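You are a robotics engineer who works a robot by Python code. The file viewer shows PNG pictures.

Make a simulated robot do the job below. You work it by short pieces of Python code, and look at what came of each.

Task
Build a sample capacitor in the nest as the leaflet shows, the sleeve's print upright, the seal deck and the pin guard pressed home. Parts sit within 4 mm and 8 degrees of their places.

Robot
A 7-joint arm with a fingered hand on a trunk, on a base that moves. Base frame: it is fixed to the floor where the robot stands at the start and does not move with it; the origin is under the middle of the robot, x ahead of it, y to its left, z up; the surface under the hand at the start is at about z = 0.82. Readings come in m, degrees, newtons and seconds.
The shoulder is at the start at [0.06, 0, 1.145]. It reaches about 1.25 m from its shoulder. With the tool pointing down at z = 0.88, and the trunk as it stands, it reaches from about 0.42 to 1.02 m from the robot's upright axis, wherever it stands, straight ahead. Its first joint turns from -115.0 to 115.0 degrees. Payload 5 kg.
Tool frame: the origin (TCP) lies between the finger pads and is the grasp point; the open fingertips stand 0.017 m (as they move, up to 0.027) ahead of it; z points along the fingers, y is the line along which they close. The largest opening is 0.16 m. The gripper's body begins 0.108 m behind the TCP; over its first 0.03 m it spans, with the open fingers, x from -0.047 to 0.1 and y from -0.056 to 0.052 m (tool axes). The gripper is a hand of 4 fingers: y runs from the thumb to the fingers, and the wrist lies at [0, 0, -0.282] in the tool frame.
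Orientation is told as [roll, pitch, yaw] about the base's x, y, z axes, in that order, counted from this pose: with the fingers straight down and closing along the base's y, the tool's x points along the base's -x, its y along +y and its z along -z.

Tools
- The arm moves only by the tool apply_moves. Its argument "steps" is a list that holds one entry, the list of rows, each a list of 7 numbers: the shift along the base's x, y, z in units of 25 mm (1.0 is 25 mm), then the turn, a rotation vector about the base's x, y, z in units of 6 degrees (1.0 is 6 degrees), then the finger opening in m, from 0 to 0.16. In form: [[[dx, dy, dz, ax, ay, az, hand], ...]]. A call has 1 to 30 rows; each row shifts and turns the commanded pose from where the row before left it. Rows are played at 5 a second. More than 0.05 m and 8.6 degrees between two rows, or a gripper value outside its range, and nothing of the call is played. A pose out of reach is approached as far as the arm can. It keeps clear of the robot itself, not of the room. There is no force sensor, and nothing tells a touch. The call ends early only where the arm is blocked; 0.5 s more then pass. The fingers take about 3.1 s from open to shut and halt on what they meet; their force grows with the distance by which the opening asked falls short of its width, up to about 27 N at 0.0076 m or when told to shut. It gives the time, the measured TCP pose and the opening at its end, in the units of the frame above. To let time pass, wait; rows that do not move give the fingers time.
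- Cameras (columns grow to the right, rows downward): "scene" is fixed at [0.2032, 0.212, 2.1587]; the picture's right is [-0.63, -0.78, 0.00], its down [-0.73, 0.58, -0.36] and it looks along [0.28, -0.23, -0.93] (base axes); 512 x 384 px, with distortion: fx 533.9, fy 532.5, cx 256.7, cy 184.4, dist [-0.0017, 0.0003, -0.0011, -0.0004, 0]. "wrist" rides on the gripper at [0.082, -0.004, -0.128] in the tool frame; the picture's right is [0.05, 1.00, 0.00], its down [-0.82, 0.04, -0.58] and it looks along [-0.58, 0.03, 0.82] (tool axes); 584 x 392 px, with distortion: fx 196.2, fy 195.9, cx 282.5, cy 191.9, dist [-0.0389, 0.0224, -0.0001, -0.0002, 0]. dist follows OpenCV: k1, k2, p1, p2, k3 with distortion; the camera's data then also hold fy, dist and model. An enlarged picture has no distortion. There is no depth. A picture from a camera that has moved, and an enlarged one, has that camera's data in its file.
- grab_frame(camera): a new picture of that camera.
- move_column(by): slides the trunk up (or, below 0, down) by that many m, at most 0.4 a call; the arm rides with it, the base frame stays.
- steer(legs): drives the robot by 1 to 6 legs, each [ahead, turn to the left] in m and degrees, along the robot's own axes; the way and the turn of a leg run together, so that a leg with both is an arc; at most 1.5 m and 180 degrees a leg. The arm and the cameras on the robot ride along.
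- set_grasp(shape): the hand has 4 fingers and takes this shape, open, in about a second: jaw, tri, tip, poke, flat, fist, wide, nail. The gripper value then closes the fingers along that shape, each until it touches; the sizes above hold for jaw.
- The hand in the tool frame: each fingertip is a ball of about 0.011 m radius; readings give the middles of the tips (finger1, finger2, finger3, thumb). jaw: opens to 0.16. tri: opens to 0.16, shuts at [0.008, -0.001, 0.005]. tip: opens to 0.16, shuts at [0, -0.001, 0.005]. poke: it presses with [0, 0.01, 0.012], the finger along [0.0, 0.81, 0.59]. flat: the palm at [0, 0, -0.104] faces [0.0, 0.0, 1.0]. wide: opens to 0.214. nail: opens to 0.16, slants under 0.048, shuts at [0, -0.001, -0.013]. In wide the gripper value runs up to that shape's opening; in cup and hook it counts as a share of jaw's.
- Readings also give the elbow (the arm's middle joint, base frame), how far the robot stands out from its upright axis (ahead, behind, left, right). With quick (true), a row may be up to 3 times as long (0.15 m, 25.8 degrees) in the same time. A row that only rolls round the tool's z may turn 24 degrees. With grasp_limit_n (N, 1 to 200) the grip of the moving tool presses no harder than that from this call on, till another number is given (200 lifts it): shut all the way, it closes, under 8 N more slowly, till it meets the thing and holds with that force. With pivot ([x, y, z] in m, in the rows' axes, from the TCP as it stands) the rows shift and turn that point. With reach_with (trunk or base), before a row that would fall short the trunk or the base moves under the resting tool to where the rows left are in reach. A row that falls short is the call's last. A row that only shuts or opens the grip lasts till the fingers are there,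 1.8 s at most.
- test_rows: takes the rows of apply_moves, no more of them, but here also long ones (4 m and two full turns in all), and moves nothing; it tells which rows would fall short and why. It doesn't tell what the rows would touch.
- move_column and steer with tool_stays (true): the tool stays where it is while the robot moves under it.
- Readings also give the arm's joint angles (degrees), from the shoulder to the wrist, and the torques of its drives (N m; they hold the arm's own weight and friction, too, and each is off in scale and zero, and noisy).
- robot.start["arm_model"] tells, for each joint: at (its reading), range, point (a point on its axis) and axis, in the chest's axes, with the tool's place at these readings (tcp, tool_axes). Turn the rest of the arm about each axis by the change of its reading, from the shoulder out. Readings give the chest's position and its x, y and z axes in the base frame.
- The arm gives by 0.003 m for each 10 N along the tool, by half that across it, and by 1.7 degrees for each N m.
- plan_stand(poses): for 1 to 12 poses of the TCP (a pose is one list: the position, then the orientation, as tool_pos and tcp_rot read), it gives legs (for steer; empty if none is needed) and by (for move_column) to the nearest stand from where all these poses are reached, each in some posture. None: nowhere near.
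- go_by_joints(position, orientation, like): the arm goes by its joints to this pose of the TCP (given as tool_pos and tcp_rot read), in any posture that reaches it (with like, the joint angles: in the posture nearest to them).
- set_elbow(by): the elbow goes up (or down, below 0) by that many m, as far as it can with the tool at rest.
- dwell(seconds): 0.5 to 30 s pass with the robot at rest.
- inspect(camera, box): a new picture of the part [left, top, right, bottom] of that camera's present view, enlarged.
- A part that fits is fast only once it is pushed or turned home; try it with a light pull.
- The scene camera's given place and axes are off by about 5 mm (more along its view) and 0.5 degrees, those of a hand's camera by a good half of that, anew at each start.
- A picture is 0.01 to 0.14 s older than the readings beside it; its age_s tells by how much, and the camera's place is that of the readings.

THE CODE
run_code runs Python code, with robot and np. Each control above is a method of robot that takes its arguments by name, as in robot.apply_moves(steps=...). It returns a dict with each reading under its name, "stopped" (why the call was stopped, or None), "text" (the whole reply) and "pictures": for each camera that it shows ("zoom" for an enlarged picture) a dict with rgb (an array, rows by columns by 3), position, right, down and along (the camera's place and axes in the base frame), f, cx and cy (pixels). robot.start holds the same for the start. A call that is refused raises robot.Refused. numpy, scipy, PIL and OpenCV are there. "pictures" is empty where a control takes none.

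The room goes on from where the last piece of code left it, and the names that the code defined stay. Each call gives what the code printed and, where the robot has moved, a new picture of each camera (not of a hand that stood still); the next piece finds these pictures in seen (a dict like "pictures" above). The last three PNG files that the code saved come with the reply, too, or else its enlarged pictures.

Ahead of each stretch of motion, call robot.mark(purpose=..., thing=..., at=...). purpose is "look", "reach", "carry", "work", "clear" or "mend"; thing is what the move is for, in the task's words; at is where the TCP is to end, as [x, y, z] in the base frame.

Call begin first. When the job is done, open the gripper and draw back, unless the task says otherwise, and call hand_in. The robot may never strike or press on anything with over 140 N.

Request:
begin()

```text
The code runs in /workdir/runs/start0.
time: 0.0
tool_pos: [0.6156, -0.3594, 1.1188]
tcp_rot: [0.0, 0.0, 0.0]
finger_gap: 0.1599
shape: jaw
fingertips: [[0.0294, 0.0894, 0.0065], [0.0, 0.0899, 0.0073], [-0.0303, 0.0901, 0.0069], [-0.0004, -0.0916, 0.0035]]
joint angles: [48.1, 24.4, 20.1, 95.7, -9.3, 61.5, -115.2]
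joint torques: [1.04, -33.99, 2.77, -11.46, 0.28, 0.25, 0.11]
elbow: [0.2334, -0.1693, 1.582]
trunk travel left (down, up): [-0.5, 0.49]
robot x, y, heading: [0.0036, -0.001, -0.2]
stands out: [0.679, 0.31, 0.35, 0.467]
chest position: [-0.0008, 0.0001, 1.1456]
chest axes: [[1.0, 0.0, -0.0001], [0.0, 1.0, 0.0001], [0.0001, -0.0001, 1.0]]
at 0 s; pictures: scene, wrist
```

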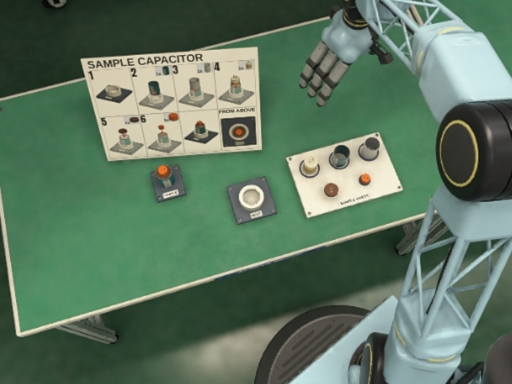

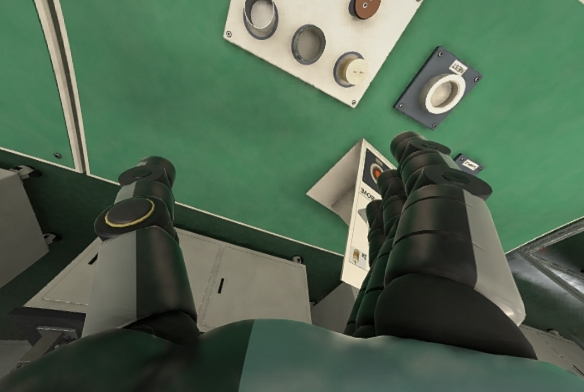

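```python
from PIL import Image
def sv(p,name,s=1):
    im=Image.fromarray(p['rgb'])
    if s!=1: im=im.resize((int(im.width*s),int(im.height*s)),Image.LANCZOS)
    im.save(name)
print(robot.start.keys())
for k,v in robot.start['pictures'].items(): print(k,{a:(b if a!='rgb' else b.shape) for a,b in v.items()})
r=robot.inspect(camera='scene',box=[75,40,175,115]); sv(r['pictures']['zoom'],'l1.png'); print(r['text'])
print({a:(b if a!='rgb' else b.shape) for a,b in r['pictures']['zoom'].items()})
r=robot.inspect(camera='scene',box=[165,40,265,115]); sv(r['pictures']['zoom'],'l2.png')
r=robot.inspect(camera='scene',box=[90,95,190,170]); sv(r['pictures']['zoom'],'l3.png')
```

```text
dict_keys(['stopped', 'text', 'time', 'tool_pos', 'tcp_rot', 'finger_gap', 'shape', 'fingertips', 'joint angles', 'joint torques', 'elbow', 'trunk travel left (down, up)', 'robot x, y, heading', 'stands out', 'chest position', 'chest axes', 'pictures', 'arm_model'])
scene {'position': array([0.2032, 0.212 , 2.1587]), 'right': array([-0.6251, -0.7805,  0.    ]), 'down': array([-0.7277,  0.5829, -0.3615]), 'along': array([ 0.2822, -0.226 , -0.9324]), 'f': 533.9, 'cx': 256.7, 'cy': 184.4, 'fy': 532.5, 'dist': array([-0.0017,  0.0003, -0.0011, -0.0004,  0.    ]), 'model': 'radial', 'age_s': 0.09, 'rgb': (384, 512, 3)}
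wrist {'position': array([ 0.5336, -0.3643,  1.2471]), 'right': array([-5.000e-02,  9.988e-01,  2.000e-04]), 'down': array([0.8149, 0.0407, 0.5781]), 'along': array([ 0.5775,  0.0291, -0.8159]), 'f': 196.2, 'cx': 282.5, 'cy': 191.9, 'fy': 195.9, 'dist': array([-0.0389,  0.0224, -0.0001, -0.0002,  0.    ]), 'model': 'radial', 'age_s': 0.047, 'rgb': (392, 584, 3)}
5.11 times; it has an f, cx and cy of its own
{'position': array([0.2032, 0.212 , 2.1587]), 'right': array([-0.6251, -0.7805,  0.    ]), 'down': array([-0.7277,  0.5829, -0.3615]), 'along': array([ 0.2822, -0.226 , -0.9324]), 'f': 2726.4, 'cx': 928.0, 'cy': 738.6, 'age_s': 0.09, 'rgb': (384, 512, 3)}
at 0 s; pictures: l1.png, l2.png, l3.png
```

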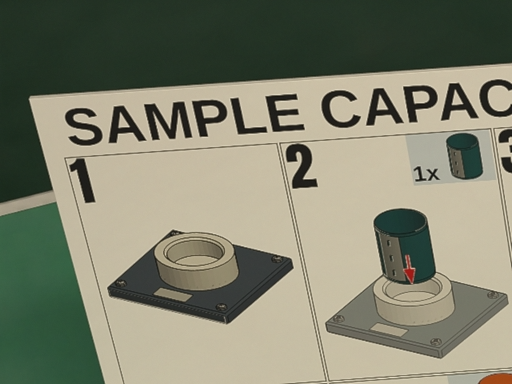

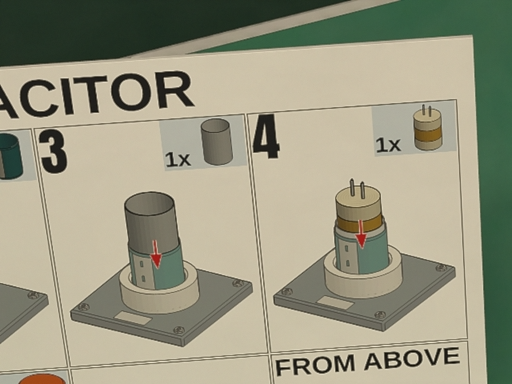

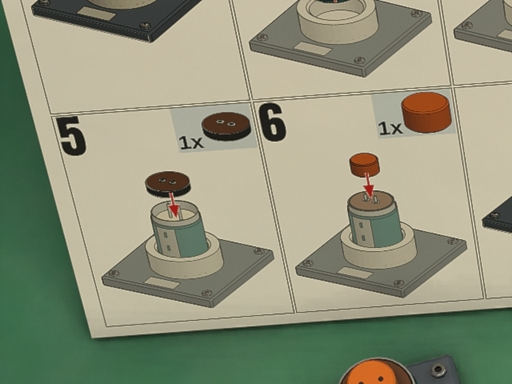

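```python
Z={}
def zoom(cam,box,name,s=2):
    r=robot.inspect(camera=cam,box=box); p=r['pictures']['zoom']; Z[name]=p; sv(p,name+'.png',s); return p
zoom('scene',[180,95,265,159],'l4')
zoom('scene',[285,128,405,218],'tray')
zoom('scene',[130,155,215,219],'sample')
```

```text
at 0 s; pictures: l4.png, tray.png, sample.png
```

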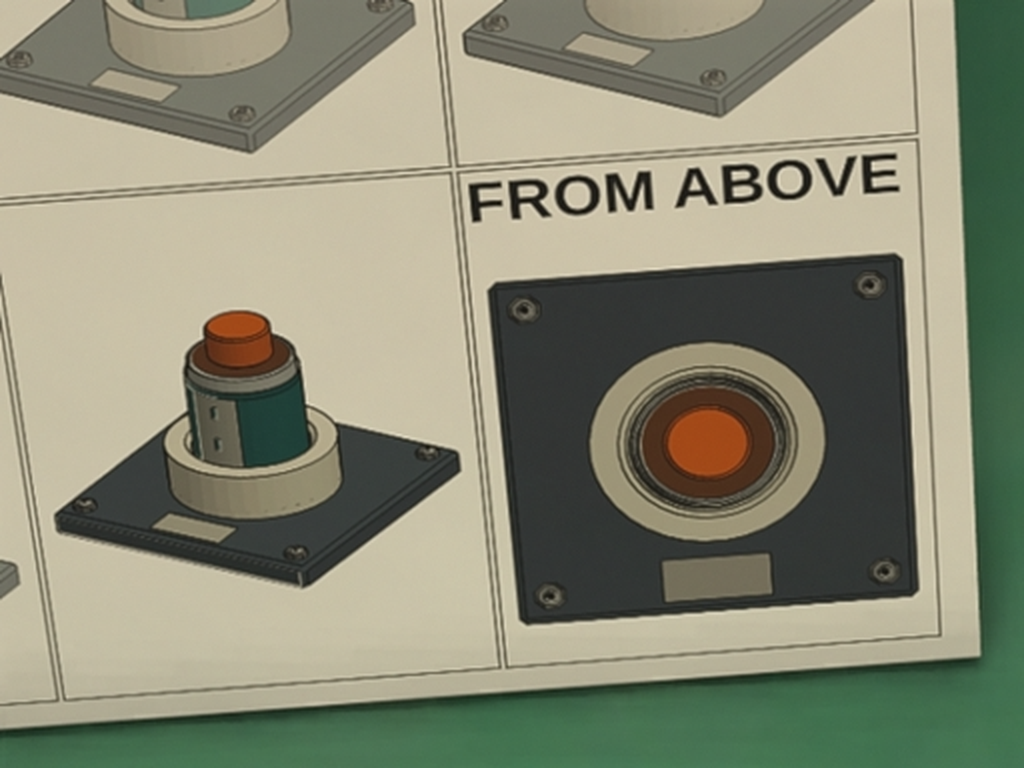

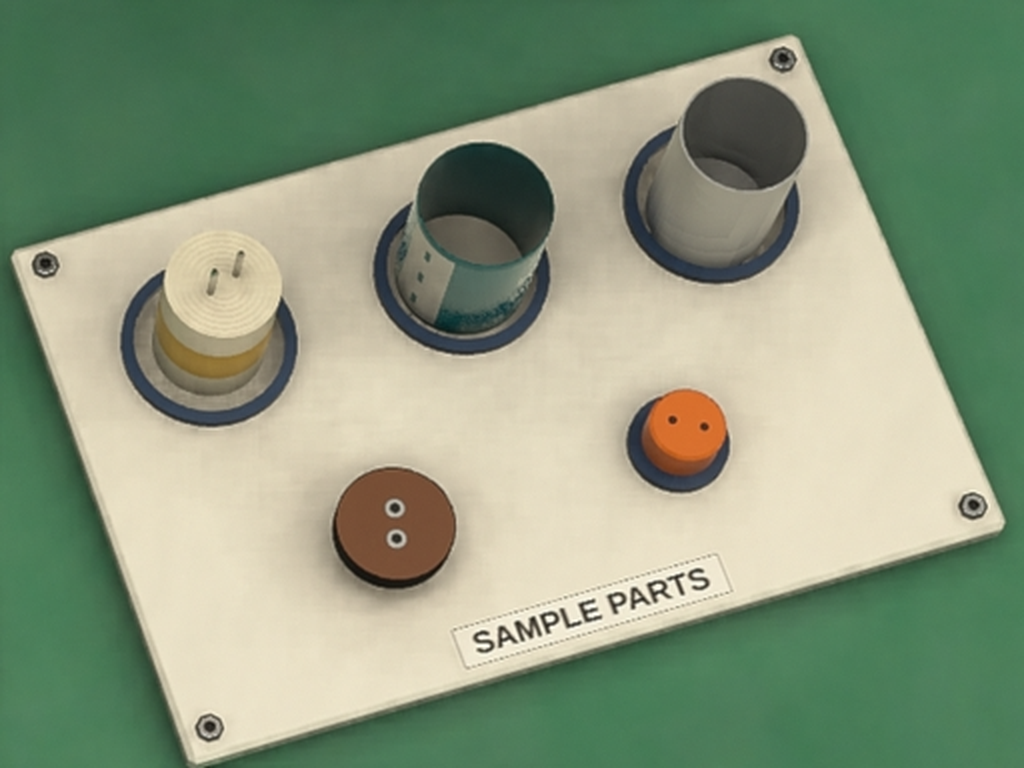

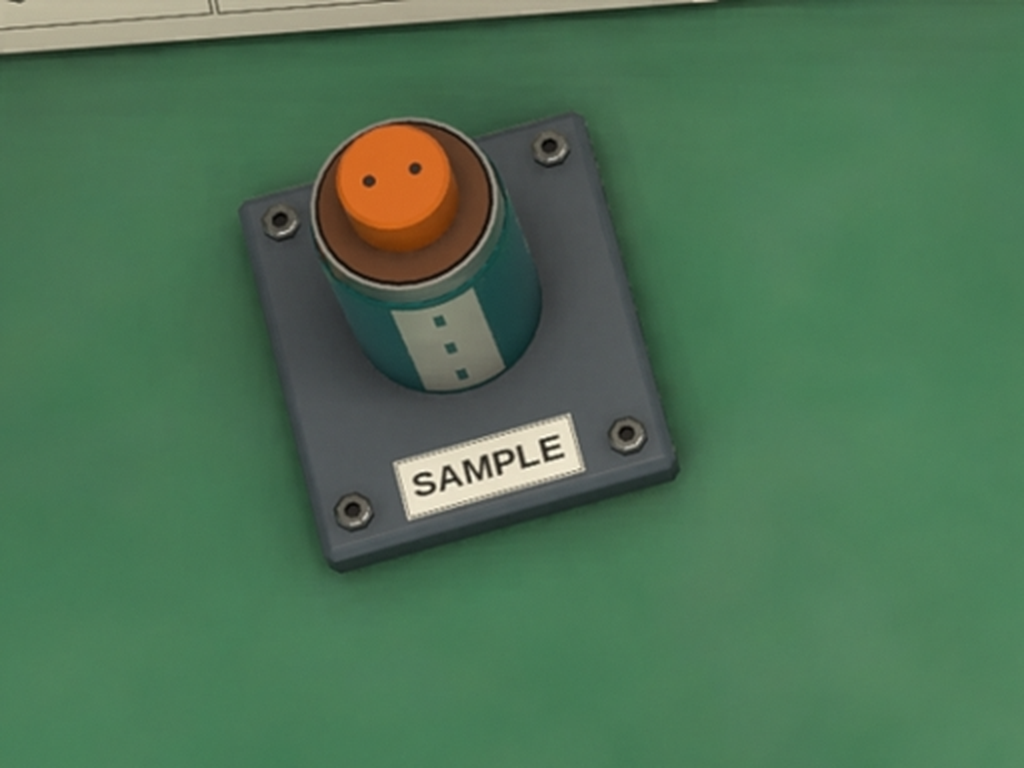

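```python
zoom('scene',[295,130,385,197],'tray2')
zoom('scene',[210,168,295,232],'nest')
zoom('wrist',[215,0,395,120],'wtray')
```

```text
at 0 s; pictures: tray2.png, nest.png, wtray.png
```

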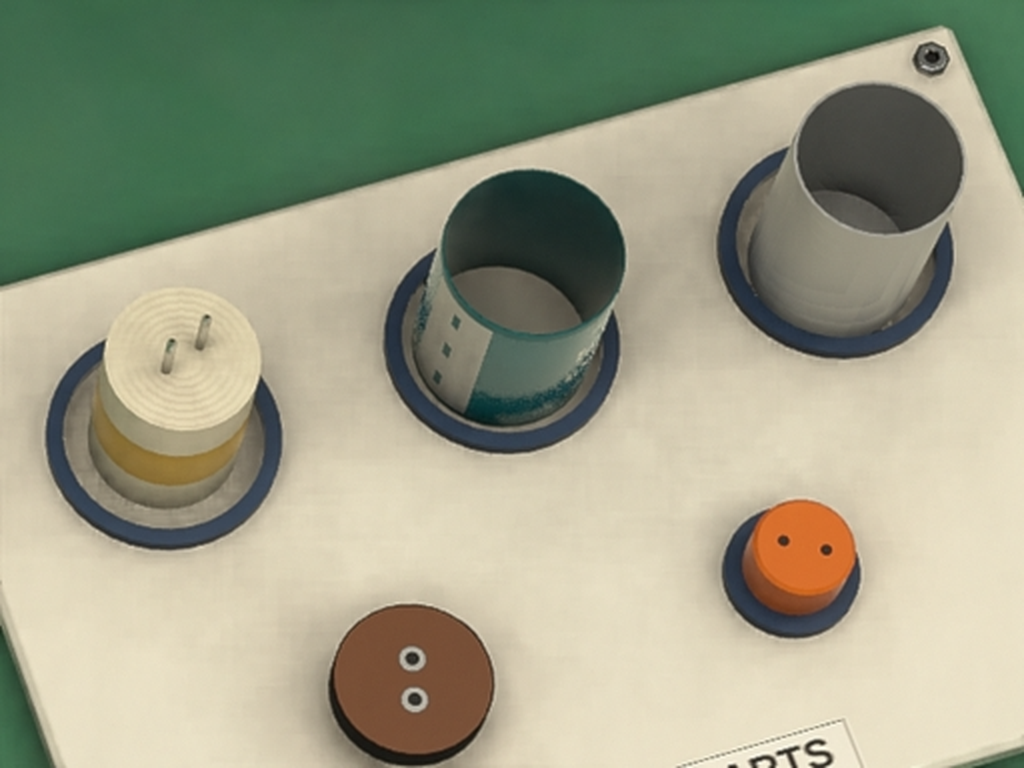

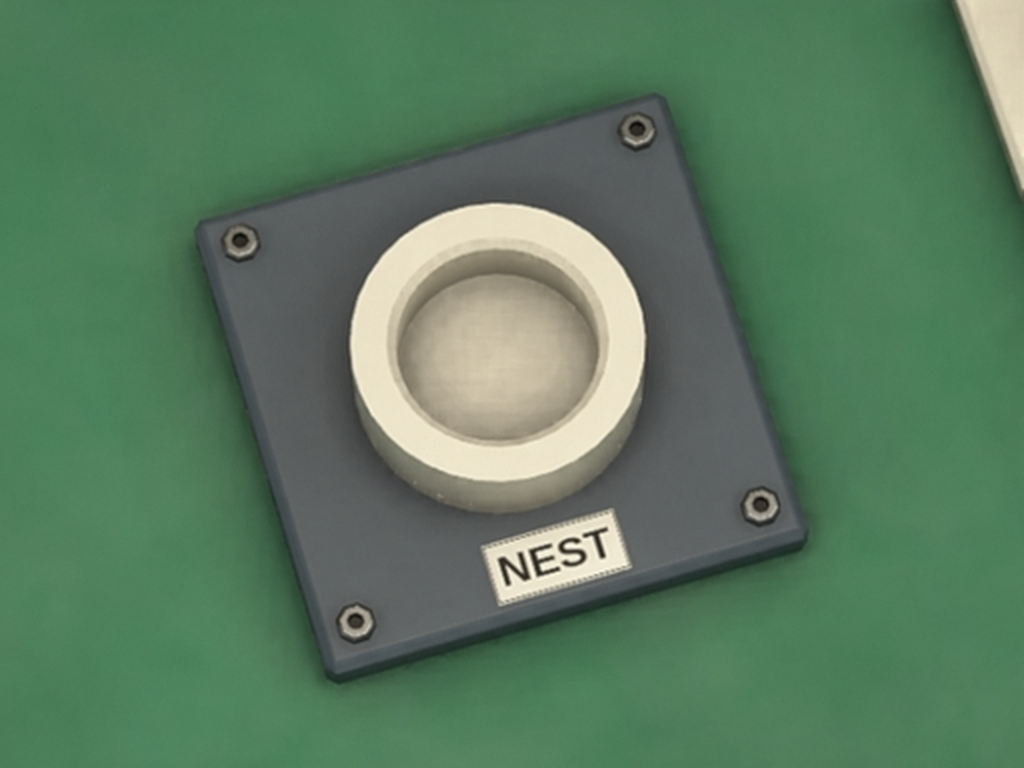

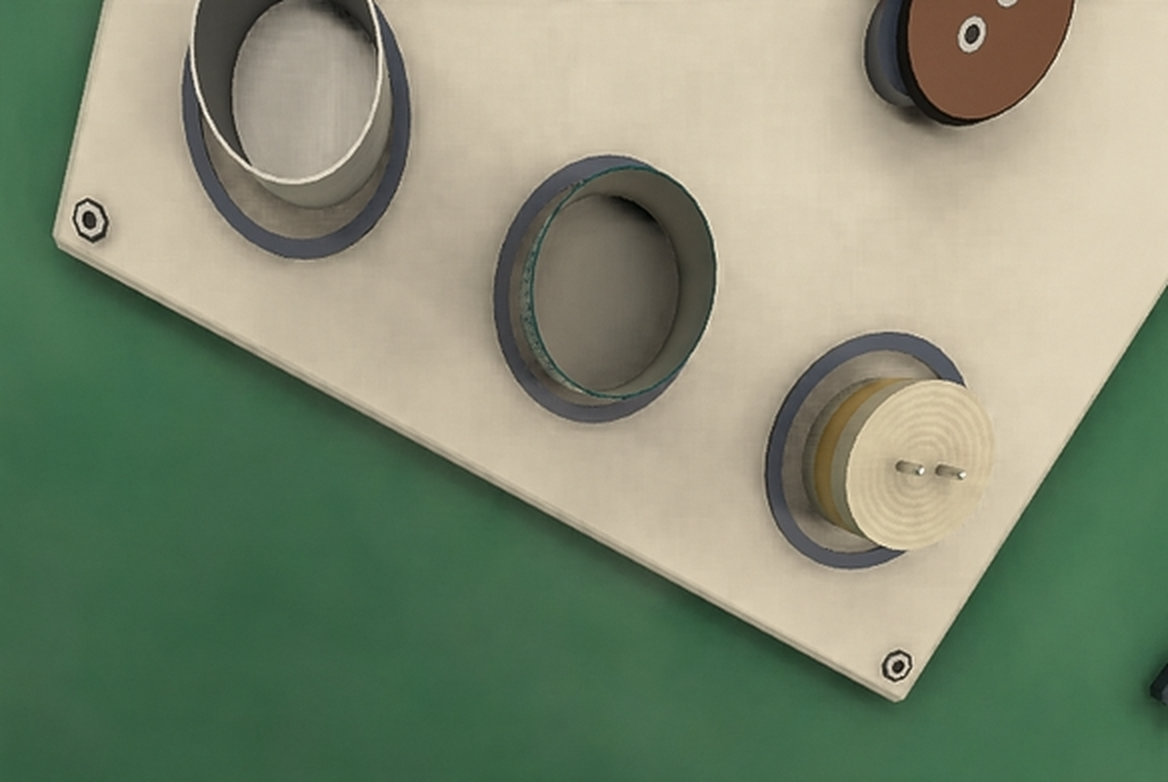

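```python
zoom('scene',[320,138,362,174],'sl',2)
zoom('scene',[128,60,184,112],'p2',2)
zoom('scene',[208,55,262,110],'p4',2)
```

```text
at 0 s; pictures: sl.png, p2.png, p4.png
```

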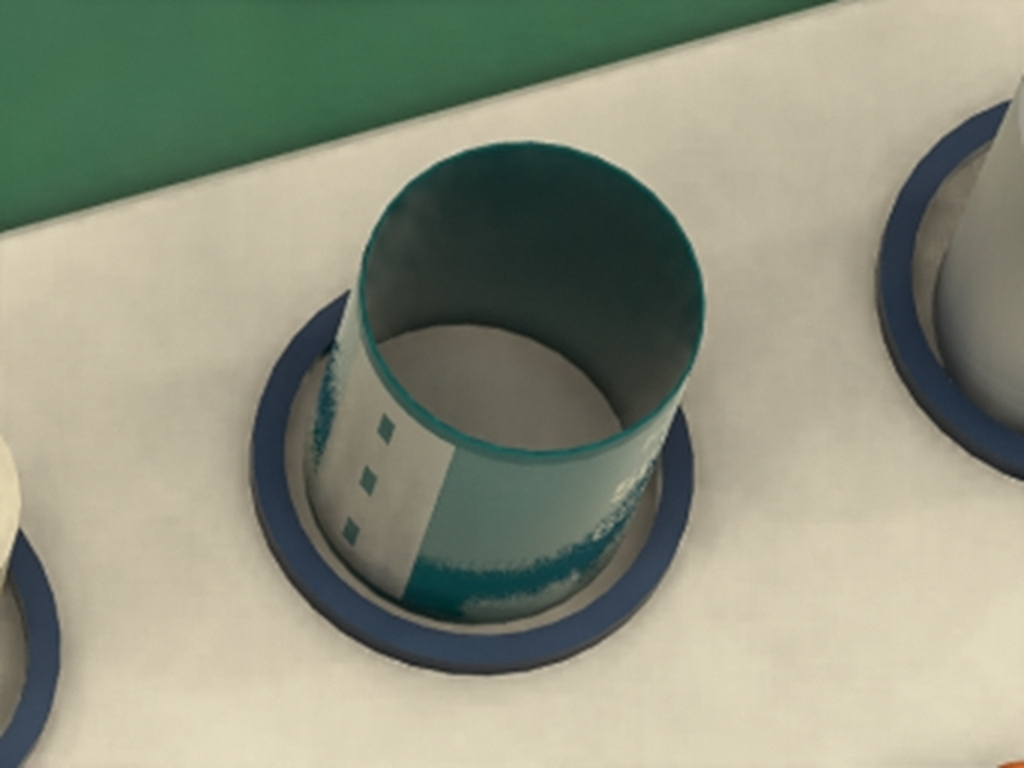

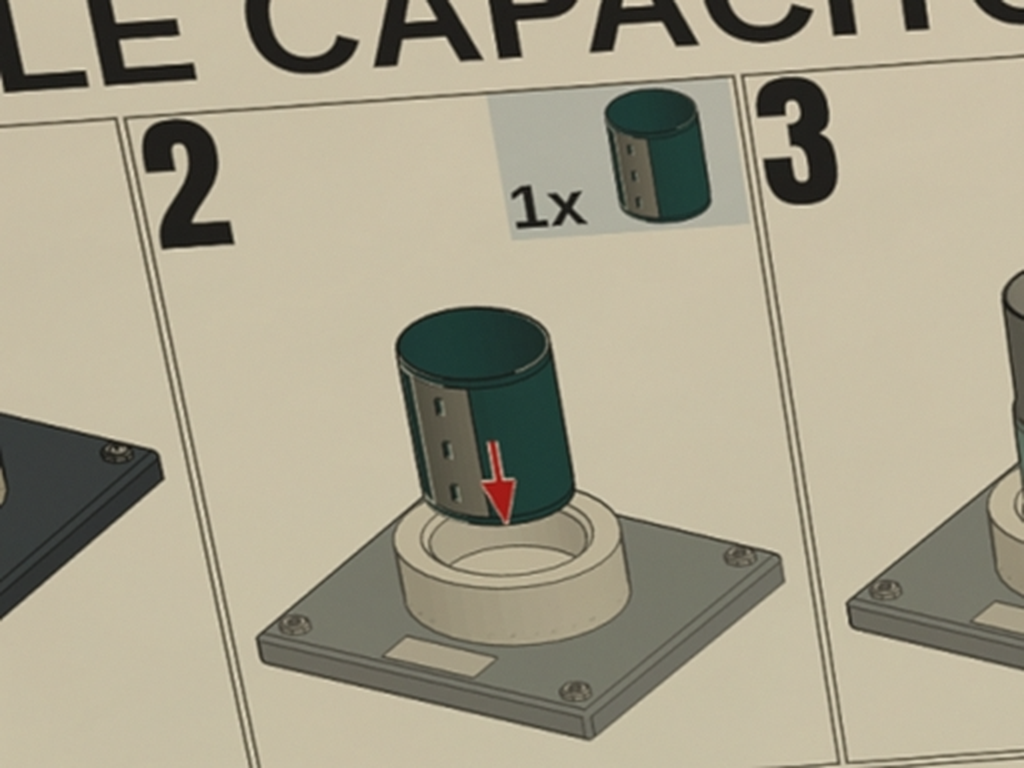

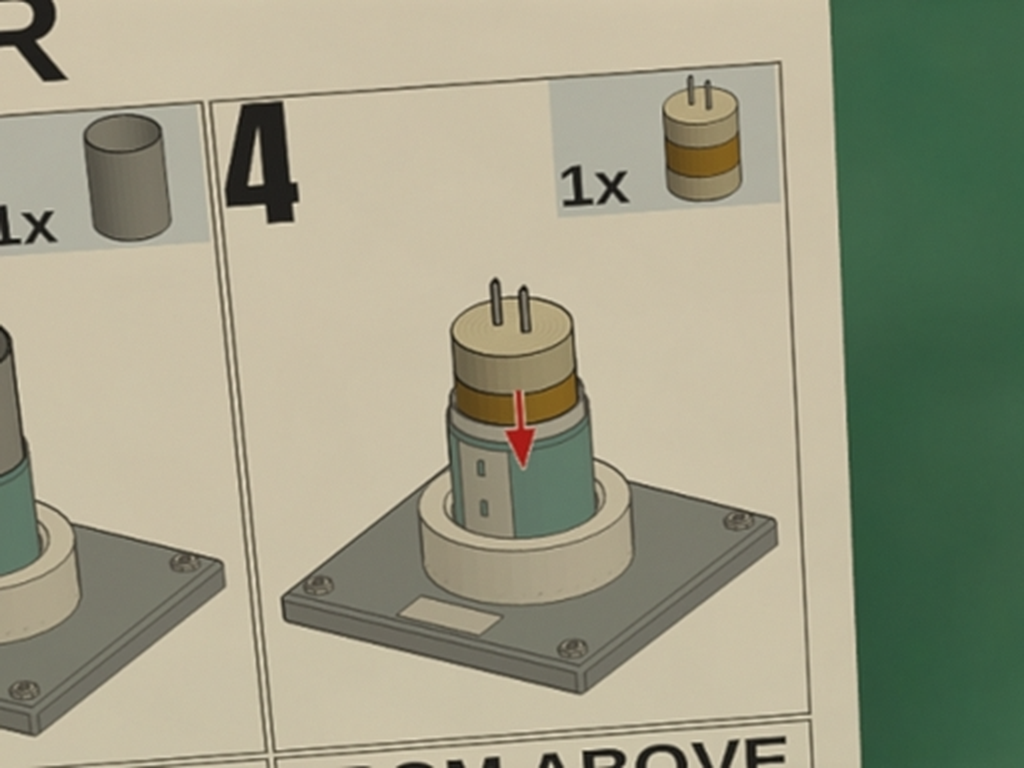

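```python
zoom('scene',[100,110,150,160],'p5',2)
zoom('scene',[140,108,190,158],'p6',2)
zoom('wrist',[370,35,520,185],'wnest',2)
```

```text
at 0 s; pictures: p5.png, p6.png, wnest.png
```

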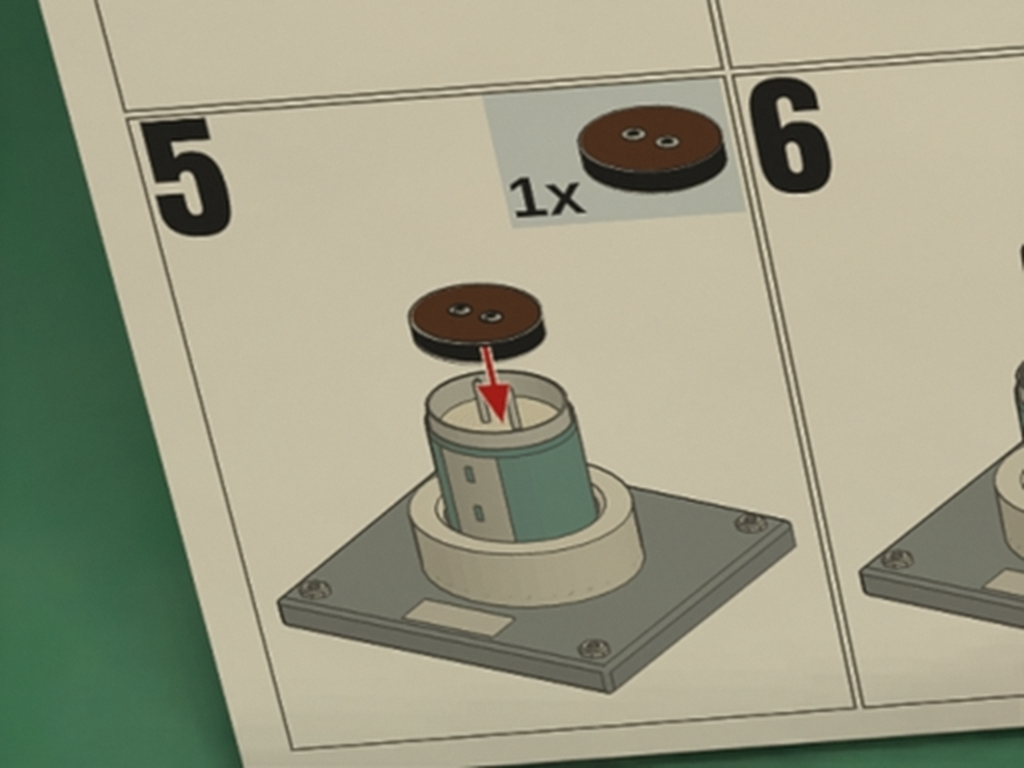

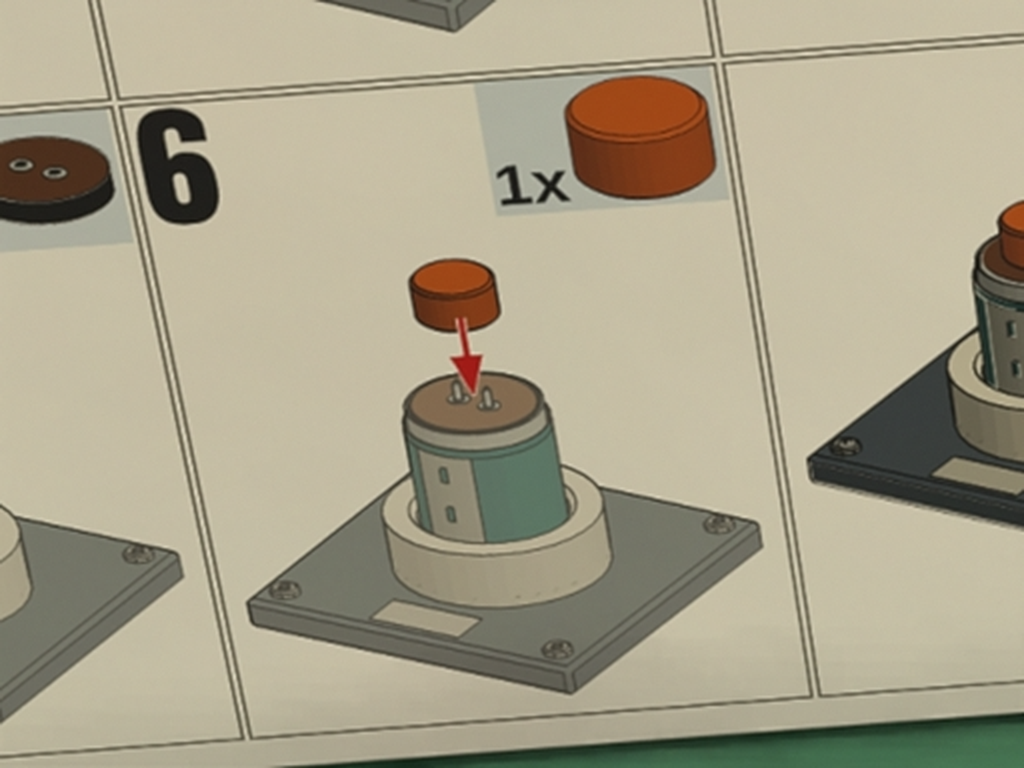

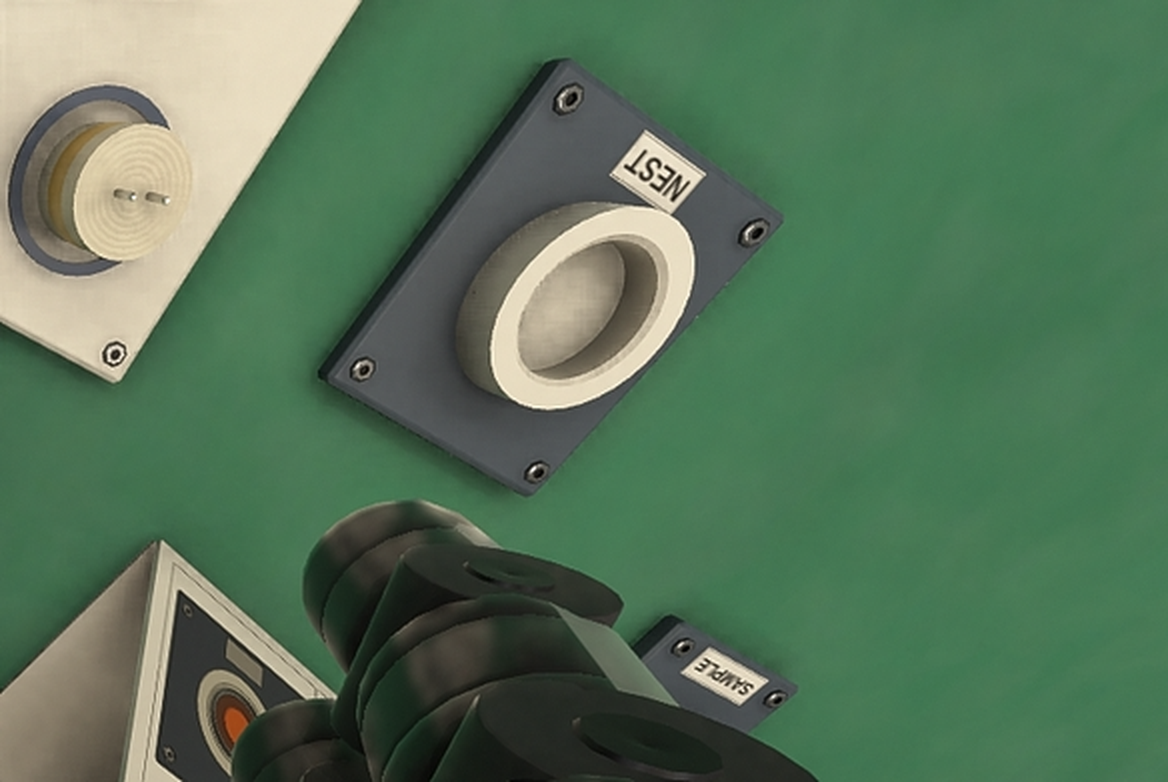

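```python
import cv2
from scipy.spatial.transform import Rotation as Rot
from scipy.optimize import least_squares
np.set_printoptions(precision=4,suppress=True,linewidth=150)
def ray(p,u,v,s=2):
    u=(u+0.5)/s-0.5; v=(v+0.5)/s-0.5
    fy=p.get('fy',p['f'])
    if 'dist' in p and p['dist'] is not None:
        K=np.array([[p['f'],0,p['cx']],[0,fy,p['cy']],[0,0,1]])
        x,y=cv2.undistortPoints(np.array([[[u,v]]],float),K,np.array(p['dist'],float))[0,0]
    else: x,y=(u-p['cx'])/p['f'],(v-p['cy'])/fy
    d=x*np.array(p['right'])+y*np.array(p['down'])+np.array(p['along'])
    return np.array(p['position'],float),d/np.linalg.norm(d)
def hitz(p,u,v,z,s=2):
    o,d=ray(p,u,v,s); return o+d*(z-o[2])/d[2]
def proj(p,P,s=2):
    P=np.atleast_2d(P)-np.array(p['position'])
    z=P@p['along']; x=P@p['right']/z; y=P@p['down']/z
    if 'dist' in p and p['dist'] is not None:
        k1,k2,p1,p2,k3=p['dist']; r2=x*x+y*y; g=1+k1*r2+k2*r2*r2+k3*r2**3
        x,y=x*g+2*p1*x*y+p2*(r2+2*x*x), y*g+p1*(r2+2*y*y)+2*p2*x*y
    u=x*p['f']+p['cx']; v=y*p.get('fy',p['f'])+p['cy']
    return np.stack([(u+0.5)*s-0.5,(v+0.5)*s-0.5],-1)
def tri(*rays):
    A=np.zeros((3,3));b=np.zeros(3)
    for o,d in rays:
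        M=np.eye(3)-np.outer(d,d);A+=M;b+=M@o
    P=np.linalg.solve(A,b)
    return P,[round(float(np.linalg.norm(np.cross(P-o,d))),4) for o,d in rays]
pairs={'nest FR':(('nest',760,505),('wnest',568,97)),'nest FL':(('nest',356,621),('wnest',755,233)),
'nest BR':(('nest',637,129),('wnest',363,369)),'nest BL':(('nest',240,240),('wnest',538,471)),
'tray BL':(('tray',45,263),('wtray',898,665)),'tray BR':(('tray',783,58),('wtray',90,219)),
'samp FR':(('sample',627,433),('wnest',684,647)),'samp FL':(('sample',353,510),('wnest',777,698)),
'pin1':(('tray2',171,342),('wtray',961,474)),'pin2':(('tray2',206,317),('wtray',919,470)),
'wtop':(('tray2',182,359),('wtray',921,464)),
'deckhole':(('tray2',412,658),('wtray',972,34)),
'sleevetop':(('tray2',533,253),('wtray',624,282)),
'nesttop':(('nest',498,341),('wnest',592,307)),
}
for k,(a,b) in pairs.items():
    print(k,*tri(ray(Z[a[0]],*a[1:]),ray(Z[b[0]],*b[1:])))
print(robot.start['arm_model'])
```

```text
nest FR [ 0.5182 -0.0956  0.843 ] [0.0006, 0.0006]
nest FL [ 0.5522 -0.0109  0.8436] [0.0004, 0.0004]
nest BR [ 0.6026 -0.1296  0.844 ] [0.0007, 0.0007]
nest BL [ 0.6365 -0.0449  0.8436] [0.0011, 0.0011]
tray BL [ 0.6019 -0.2233  0.8436] [0.0008, 0.0008]
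tray BR [ 0.5091 -0.4525  0.8475] [0.0009, 0.0009]
samp FR [0.7079 0.0581 0.8431] [0.0013, 0.0013]
samp FL [0.7307 0.1154 0.8431] [0.0014, 0.0014]
pin1 [ 0.5497 -0.241   0.9052] [0.0003, 0.0003]
pin2 [ 0.5494 -0.2511  0.9054] [0.0003, 0.0003]
wtop [ 0.549  -0.2457  0.8899] [0.0005, 0.0005]
deckhole [ 0.4681 -0.2478  0.8621] [0.0003, 0.0003]
sleevetop [ 0.5177 -0.3234  0.8957] [0.0001, 0.0001]
nesttop [ 0.5765 -0.0703  0.8638] [0.0013, 0.0013]
{'at': [48.14, 24.43, 20.09, 95.7, -9.32, 61.52, -115.25], 'range': [[-112.0, 112.0], [-18.0, 155.0], [-147.0, 147.0], [2.0, 147.0], [-164.0, 164.0], [-115.0, 115.0], [-172.0, 172.0]], 'point': [[0.0599, 0.0001, -0.0999], [0.0599, 0.0001, 0.0001], [0.1012, -0.046, 0.1364], [0.2333, -0.1712, 0.4379], [0.366, -0.2415, 0.405], [0.6151, -0.359, 0.2557], [0.6151, -0.359, 0.1857]], 'axis': [[0.0001, -0.0001, -1.0], [0.7448, 0.6673, 0.0], [0.2759, -0.3079, 0.9105], [0.4907, 0.8597, 0.142], [0.795, -0.3751, -0.4767], [0.4265, 0.9045, -0.0004], [0.0, -0.0004, -1.0]], 'slides': [False, False, False, False, False, False, False], 'tcp': [0.6151, -0.3591, -0.0261], 'tool_axes': [[-1.0, 0.0, 0.0], [0.0, 1.0, -0.0004], [0.0, -0.0004, -1.0]]}
at 0 s; pictures: none, as the robot has not moved
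```

```python
from scipy.ndimage import map_coordinates, gaussian_filter
from PIL import ImageDraw
S0=robot.start['pictures']['scene']; W0=robot.start['pictures']['wrist']
print('leaflet BR',*tri(ray(Z['l4'],980,657),ray(Z['wnest'],162,541)))
print('leaflet TR',*tri(ray(S0,257.5,47,1),ray(W0,359,289,1)))
print('leaflet BL',hitz(S0,108,161,0.833,1),'TL',hitz(S0,81,59,1.02,1))
def circ(c,r,n=None,ang=None):
    if ang is None: ang=np.radians(np.arange(0,360,3))
    e1=np.array([1.,0,0]);e2=np.array([0,1.,0])
    if n is not None:
        n=np.array(n,float);n/=np.linalg.norm(n);e1=e1-n*(e1@n);e1/=np.linalg.norm(e1);e2=np.cross(n,e1)
    return np.array(c)+r*(np.outer(np.cos(ang),e1)+np.outer(np.sin(ang),e2))
def fitc(p,pts,z,s=2):
    P=np.array([hitz(p,u,v,z,s) for u,v in pts])[:,:2]
    r=least_squares(lambda q:np.linalg.norm(P-q[:2],axis=1)-q[2],[*P.mean(0),0.02]);return r.x,np.abs(r.fun).max()
t=Z['tray2']
print('sleeve',fitc(t,[(527,169),(626,258),(540,338),(440,250)],0.8957))
for z in(0.895,0.90,0.905):
  print('can',z,fitc(t,[(870,82),(965,160),(885,235),(796,155)],z), fitc(Z['wtray'],[(191,45),(290,185),(387,60),(215,135),(355,150)],z))
print('wind',fitc(t,[(180,288),(261,360),(185,430),(104,358)],0.89),fitc(Z['wtray'],[(846,470),(930,379),(995,455),(912,550)],0.89))
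print('deck',fitc(t,[(412,604),(494,680),(415,754),(333,680)],0.862))
print('guard',fitc(t,[(803,500),(856,547),(806,593),(753,545)],0.865))
print('nest out',fitc(Z['nest'],[(497,203),(646,340),(499,480),(350,342)],0.864))
print('nest in',fitc(Z['nest'],[(497,238),(608,340),(499,445),(388,342)],0.864))
print('deck holes',hitz(t,412,658,0.862),hitz(t,415,699,0.862))
print('guard holes',hitz(t,783,540,0.865),hitz(t,826,550,0.865))
print('sample holes',hitz(Z['sample'],369,181,0.91),hitz(Z['sample'],415,168,0.91))
print('table edge',hitz(S0,18,335,0.83,1),hitz(S0,420,218,0.83,1))
```

```text
leaflet BR [ 0.6737 -0.1823  0.8364] [0.0005, 0.0005]
leaflet TR [ 0.7822 -0.2537  1.1157] [0.0042, 0.0042]
leaflet BL [0.9093 0.1625 0.833 ] TL [1.0886 0.069  1.02  ]
sleeve (array([ 0.5178, -0.3233,  0.0212]), np.float64(2.7369558755034606e-06))
can 0.895 (array([ 0.4859, -0.4021,  0.0194]), np.float64(3.351762164828867e-05)) (array([ 0.4843, -0.3977,  0.0201]), np.float64(0.0004455200822435848))
can 0.9 (array([ 0.4847, -0.3997,  0.0193]), np.float64(3.3385004664421986e-05)) (array([ 0.485 , -0.3972,  0.0199]), np.float64(0.0004391934694525819))
can 0.905 (array([ 0.4836, -0.3972,  0.0193]), np.float64(3.325238767027533e-05)) (array([ 0.4857, -0.3967,  0.0196]), np.float64(0.0004328668566035733))
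wind (array([ 0.5494, -0.2457,  0.0178]), np.float64(0.00011563733312638588)) (array([ 0.5493, -0.246 ,  0.0178]), np.float64(4.004969661065491e-05))
deck (array([ 0.4638, -0.2449,  0.0183]), np.float64(3.6199851421055834e-05))
guard (array([ 0.4314, -0.3354,  0.0117]), np.float64(0.00014666785323537955))
nest out (array([ 0.5779, -0.0702,  0.0318]), np.float64(7.885509191353501e-05))
nest in (array([ 0.5778, -0.0701,  0.0237]), np.float64(5.826776862966759e-06))
deck holes [ 0.4678 -0.248   0.862 ] [ 0.4599 -0.2418  0.862 ]
guard holes [ 0.4356 -0.3327  0.865 ] [ 0.4277 -0.3387  0.865 ]
sample holes [0.764  0.0751 0.91  ] [0.7603 0.0658 0.91  ]
table edge [0.6598 0.5821 0.83  ] [ 0.2656 -0.3834  0.83  ]
at 0 s; pictures: none, as the robot has not moved
```

```python
LM={'nFR':[0.5182,-0.0956,0.843],'nFL':[0.5522,-0.0109,0.8436],'nBR':[0.6026,-0.1296,0.844],'nBL':[0.6365,-0.0449,0.8436],
'tBL':[0.6019,-0.2233,0.8436],'tBR':[0.5091,-0.4525,0.8475],'sFR':[0.7079,0.0581,0.8431],'sFL':[0.7307,0.1154,0.8431],
'tFL':hitz(Z['tray'],209,726,0.8436),'tFR':hitz(Z['tray'],973,505,0.8465),'sBR':hitz(Z['sample'],549,147,0.8431),'sBL':hitz(Z['sample'],281,220,0.8431)}
LM={k:np.array(v,float) for k,v in LM.items()}
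print(LM)
def zoom_at(cam,full,P,mag=6):
    H,W=full['rgb'].shape[:2]
    u,v=proj(full,P,1)[0]
    w,h=W/mag,H/mag
    l=int(round(np.clip(u-w/2,0,W-w-1)));t=int(round(np.clip(v-h/2,0,H-h-1)))
    r=robot.inspect(camera=cam,box=[l,t,l+int(np.ceil(w)),t+int(np.ceil(h))])
    return r['pictures']['zoom']
def inview(full,P,m=4):
    H,W=full['rgb'].shape[:2]
    if (np.array(P)-full['position'])@full['along']<0.02: return False
    u,v=proj(full,P,1)[0]; return m<u<W-m and m<v<H-m
def crop(p,uv,h=40,s=3):
    im=Image.fromarray(p['rgb']); u,v=int(round(uv[0])),int(round(uv[1]))
    return im.crop((u-h,v-h,u+h,v+h)).resize((2*h*s,2*h*s),Image.BICUBIC),(u-h,v-h)
def sheet(ims,name,cols=6):
    w,h=ims[0].size; rows=(len(ims)+cols-1)//cols
    S=Image.new('RGB',(w*min(cols,len(ims)),h*rows))
    for i,im in enumerate(ims): S.paste(im,((i%cols)*w,(i//cols)*h))
    S.save(name)
VS={'cam':'scene','full':S0,'z':{}}; V0={'cam':'wrist','full':W0,'z':{},'r':robot.start}
for V in (VS,V0):
    ims=[]
    for k,P in LM.items():
        if inview(V['full'],P):
            p=zoom_at(V['cam'],V['full'],P); V['z'][k]=p
            im,_=crop(p,proj(p,P,1)[0],30,3); ImageDraw.Draw(im).text((2,2),k,fill='red'); ims.append(im)
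    sheet(ims,V['cam']+'_lm.png')
print({a:(b if a!='rgb' else b.shape) for a,b in p.items()})
```

```text
{'nFR': array([ 0.5182, -0.0956,  0.843 ]), 'nFL': array([ 0.5522, -0.0109,  0.8436]), 'nBR': array([ 0.6026, -0.1296,  0.844 ]), 'nBL': array([ 0.6365, -0.0449,  0.8436]), 'tBL': array([ 0.6019, -0.2233,  0.8436]), 'tBR': array([ 0.5091, -0.4525,  0.8475]), 'sFR': array([0.7079, 0.0581, 0.8431]), 'sFL': array([0.7307, 0.1154, 0.8431]), 'tFL': array([ 0.4536, -0.1632,  0.8436]), 'tFR': array([ 0.3598, -0.3936,  0.8465]), 'sBR': array([0.7756, 0.0316, 0.8431]), 'sBL': array([0.7985, 0.0885, 0.8431])}
{'position': array([ 0.5336, -0.3643,  1.2471]), 'right': array([-0.05  ,  0.9988,  0.0002]), 'down': array([0.8149, 0.0407, 0.5781]), 'along': array([ 0.5775,  0.0291, -0.8159]), 'f': 1141.6, 'cx': -718.9, 'cy': 189.0, 'age_s': 0.047, 'rgb': (391, 584, 3)}
at 0 s; pictures: scene_lm.png, wrist_lm.png
```

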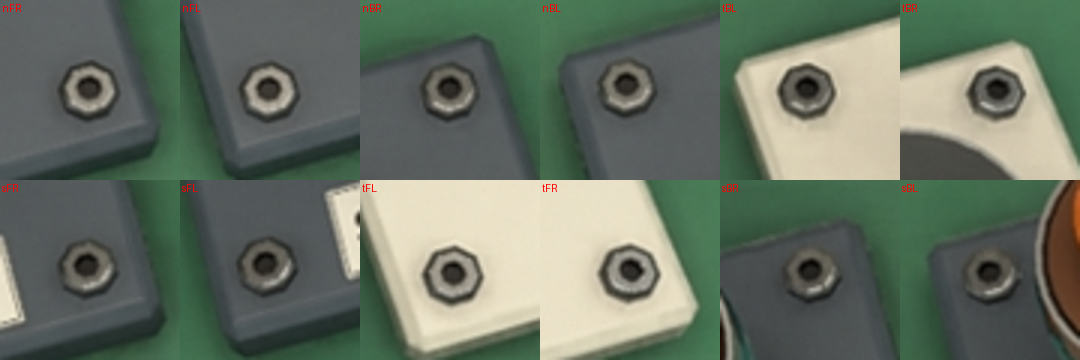

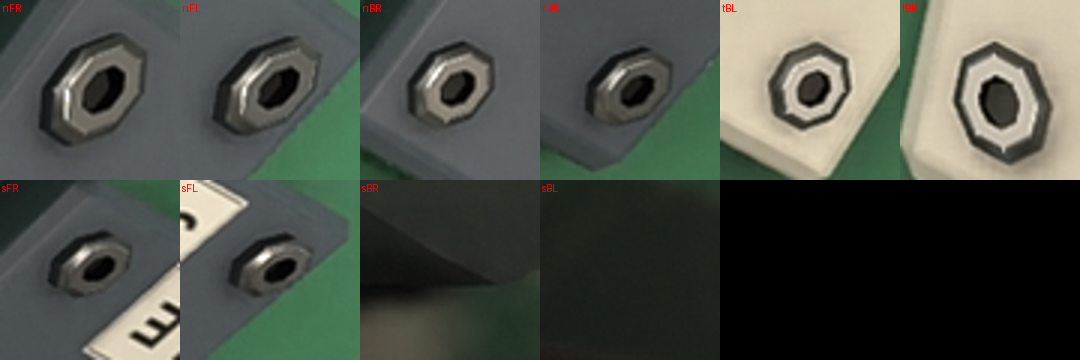

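```python
def gray(p): return p['rgb'].astype(float).mean(2)
def samp(img,uv): return map_coordinates(img,[uv[...,1],uv[...,0]],order=1,mode='nearest')
def rectify(p,c,half,res,rgb=False):
    g=np.arange(-half,half+res/2,res); X,Y=np.meshgrid(g,g,indexing='ij')
    P=np.stack([c[0]-X,c[1]-Y,np.full_like(X,c[2])],-1)
    uv=proj(p,P.reshape(-1,3),1).reshape(*X.shape,2)
    if rgb: return np.stack([samp(p['rgb'][...,i].astype(float),uv) for i in range(3)],-1),P
    return samp(gray(p),uv),P
def screw(p,c,rh=0.0016,half=0.009):
    res=0.0001
    I,P=rectify(p,c,half,res); I=np.sqrt(I)
    g=np.arange(-30,31)*res; rr=np.hypot(*np.meshgrid(g,g))
    a=(rr<rh*0.8).astype(float); b=((rr>rh*1.15)&(rr<rh*1.6)).astype(float)
    K=b/b.sum()-a/a.sum()
    sc=cv2.filter2D(I,-1,K); sc[:30]=0;sc[-30:]=0;sc[:,:30]=0;sc[:,-30:]=0
    i,j=np.unravel_index(sc.argmax(),sc.shape); c=P[i,j].copy(); G=gray(p)
    ang=np.radians(np.arange(0,360,10)); rs=np.arange(0.55,1.45,0.02)*rh
    for it in range(3):
        pts=[]
        for t in ang:
            d=np.array([np.cos(t),np.sin(t),0]); pr=np.sqrt(samp(G,proj(p,c+np.outer(rs,d),1)))
            gr=np.clip(np.gradient(gaussian_filter(pr,1.5)),0,None); w=np.clip(gr-0.5*gr.max(),0,None)+1e-9
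            pts.append(c+d*(w@rs)/w.sum())
        pts=np.array(pts)[:,:2]
        r=least_squares(lambda q:(np.linalg.norm(pts-q[:2],axis=1)-q[2])*1000,[*c[:2],rh],loss='soft_l1',f_scale=0.1)
        c[:2]=r.x[:2]
    return c,r.x[2],float(np.std(r.fun)),float(sc.max())
def nrm(p,P):
    q=np.atleast_2d(P)-p['position']; z=q@p['along']; return np.stack([q@p['right']/z,q@p['down']/z],-1)
def detect(V,pred=None,verbose=True):
    V['obs']={}
    for k,p in V['z'].items():
        if k not in LM: continue
        c,r,sd,sc=screw(p,LM[k] if pred is None else pred(k))
        ok=sd<0.15 and sc>1.5 and 0.0012<r<0.002
        if verbose: print(k,c,round(r*1000,2),round(sd,3),round(sc,1),ok)
        if ok: V['obs'][k]=nrm(p,c)[0]
detect(VS);detect(V0)

def RM(r): return Rot.from_euler('xyz',r['tcp_rot'],degrees=True)
state={'p':np.array(robot.start['tool_pos']),'R':Rot.identity(),'g':0.16}
def rows_to(way,vmax=0.035,wmax=7.5,st=None):
    """way: list of (pos, Rot or yaw, gap[, n]) ; straight rows from the commanded pose"""
    st=dict(state if st is None else st); rows=[]
    for w in way:
        p=np.array(w[0],float); R=w[1] if isinstance(w[1],Rot) else Rot.from_euler('z',w[1],degrees=True); g=w[2]
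        d=p-st['p']; rv=np.degrees((R*st['R'].inv()).as_rotvec())
        n=max(1,int(np.ceil(np.linalg.norm(d)/vmax)),int(np.ceil(np.linalg.norm(rv)/wmax)),w[3] if len(w)>3 else 1)
        for i in range(n): rows.append([*(d/n/0.025),*(rv/n/6),float(st['g']+(g-st['g'])*(i+1)/n)])
        st={'p':p,'R':R,'g':g}
    return [[float(x) for x in r] for r in rows],st
def show(r):
    for k in('stopped','time','tool_pos','tcp_rot','finger_gap','fingertips','joint angles','joint torques'): print(k,r.get(k))
def go(way,vmax=0.035,wmax=7.5,**kw):
    global state,last
    rows,st=rows_to(way,vmax,wmax)
    r=robot.apply_moves(steps=[rows],**kw); state=st; last=r; show(r); return r
rows,_=rows_to([([0.5178,-0.3233,0.97],-67,0.07)])
print(robot.test_rows(steps=[rows])['text'])
```

```text
nFR [ 0.5187 -0.0956  0.843 ] 1.72 0.051 4.8 True
nFL [ 0.5527 -0.0107  0.8436] 1.72 0.043 5.0 True
nBR [ 0.6034 -0.1297  0.844 ] 1.71 0.049 4.1 True
nBL [ 0.6376 -0.045   0.8436] 1.71 0.06 4.3 True
tBL [ 0.6026 -0.2231  0.8436] 1.68 0.057 4.3 True
tBR [ 0.5085 -0.4534  0.8475] 1.65 0.069 4.5 True
sFR [0.7093 0.0581 0.8431] 1.72 0.052 4.0 True
sFL [0.7323 0.1155 0.8431] 1.73 0.064 3.7 True
tFL [ 0.4533 -0.1632  0.8436] 1.7 0.052 5.2 True
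tFR [ 0.3597 -0.3938  0.8465] 1.64 0.069 5.7 True
sBR [0.7758 0.0315 0.8431] 1.68 0.063 4.1 True
sBL [0.7988 0.0888 0.8431] 1.67 0.072 3.9 True
nFR [ 0.5181 -0.0946  0.843 ] 1.77 0.052 6.1 True
nFL [ 0.552  -0.0103  0.8436] 1.76 0.066 6.2 True
nBR [ 0.6024 -0.1292  0.844 ] 1.73 0.042 6.4 True
nBL [ 0.6364 -0.0443  0.8436] 1.72 0.058 5.3 True
tBL [ 0.6017 -0.2233  0.8436] 1.73 0.051 7.1 True
tBR [ 0.5099 -0.452   0.8475] 1.77 0.043 6.6 True
sFR [0.7076 0.0591 0.8431] 1.64 0.079 6.1 True
sFL [0.7306 0.1163 0.8431] 1.65 0.086 6.4 True
sBR [0.7766 0.0341 0.8431] 1.57 0.334 0.9 False
sBL [0.7983 0.0945 0.8431] 1.48 0.287 0.1 False
every row is in reach
fingertips at the last pose, as now bent (base frame): [[0.588, -0.26, 0.963], [0.6, -0.288, 0.963], [0.612, -0.316, 0.963], [0.432, -0.359, 0.966]]
at 0 s; pictures: scene, wrist
```

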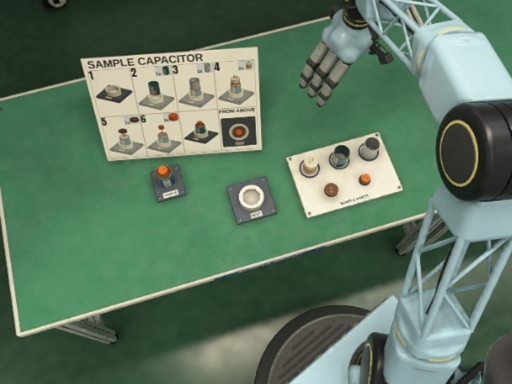

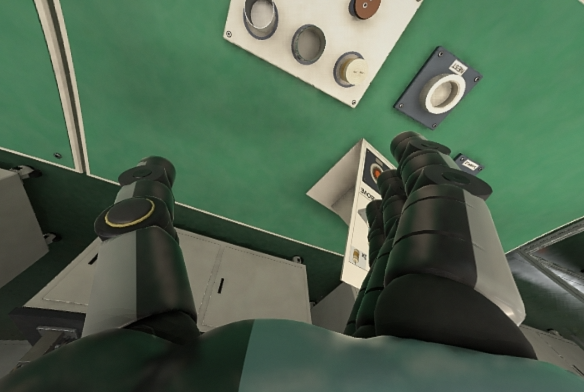

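```python
PT={'sleeve':[0.5178,-0.3233,0.88],'can':[0.4845,-0.398,0.885],'wind':[0.5494,-0.2457,0.88],'deck':[0.4638,-0.2449,0.862],'guard':[0.4314,-0.3354,0.862],'nest':[0.5778,-0.0702,0.86],'sample':[0.762,0.07,0.88]}
for V in (VS,V0):
    for k,P in PT.items():
        if inview(V['full'],P): V['z'][k]=zoom_at(V['cam'],V['full'],P)
def unwrap(p,c,r,z0,z1,a0,a1,res=0.0001):
    A=np.arange(np.radians(a0),np.radians(a1),res/r); Zs=np.arange(z1,z0,-res)
    AA,ZZ=np.meshgrid(A,Zs); P=np.stack([c[0]+r*np.cos(AA),c[1]+r*np.sin(AA),ZZ],-1)
    uv=proj(p,P.reshape(-1,3),1).reshape(*AA.shape,2)
    im=np.stack([map_coordinates(p['rgb'][...,i].astype(float),[uv[...,1],uv[...,0]],order=3,mode='nearest') for i in range(3)],-1)
    im=Image.fromarray(np.clip(im,0,255).astype(np.uint8)); d=ImageDraw.Draw(im)
    for a in range(int(np.ceil(a0/10))*10,int(a1),10):
        x=np.radians(a-a0)*r/res; d.line([(x,0),(x,8)],fill='red'); d.text((x+1,8),str(a),fill='red')
    for z in np.arange(np.ceil(z0*200)/200,z1,0.005):
        y=(z1-z)/res; d.line([(0,y),(8,y)],fill='red'); d.text((10,y-5),'%.3f'%z,fill='red')
    return im
unwrap(VS['z']['sleeve'],[0.5178,-0.3233],0.0212,0.835,0.902,30,215).save('u1.png')
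print(fitc(Z['sample'],[(400,117),(503,205),(410,292),(311,205)],0.90))
c=fitc(Z['sample'],[(400,117),(503,205),(410,292),(311,205)],0.90)[0]
unwrap(VS['z']['sample'],c[:2],0.0212,0.835,0.905,75,260).save('u2.png')
sv(VS['z']['sample'],'u3.png',2)
```

```text
(array([0.7591, 0.0707, 0.0204]), np.float64(6.982906306939041e-05))
at 0 s; pictures: u1.png, u2.png, u3.png
```

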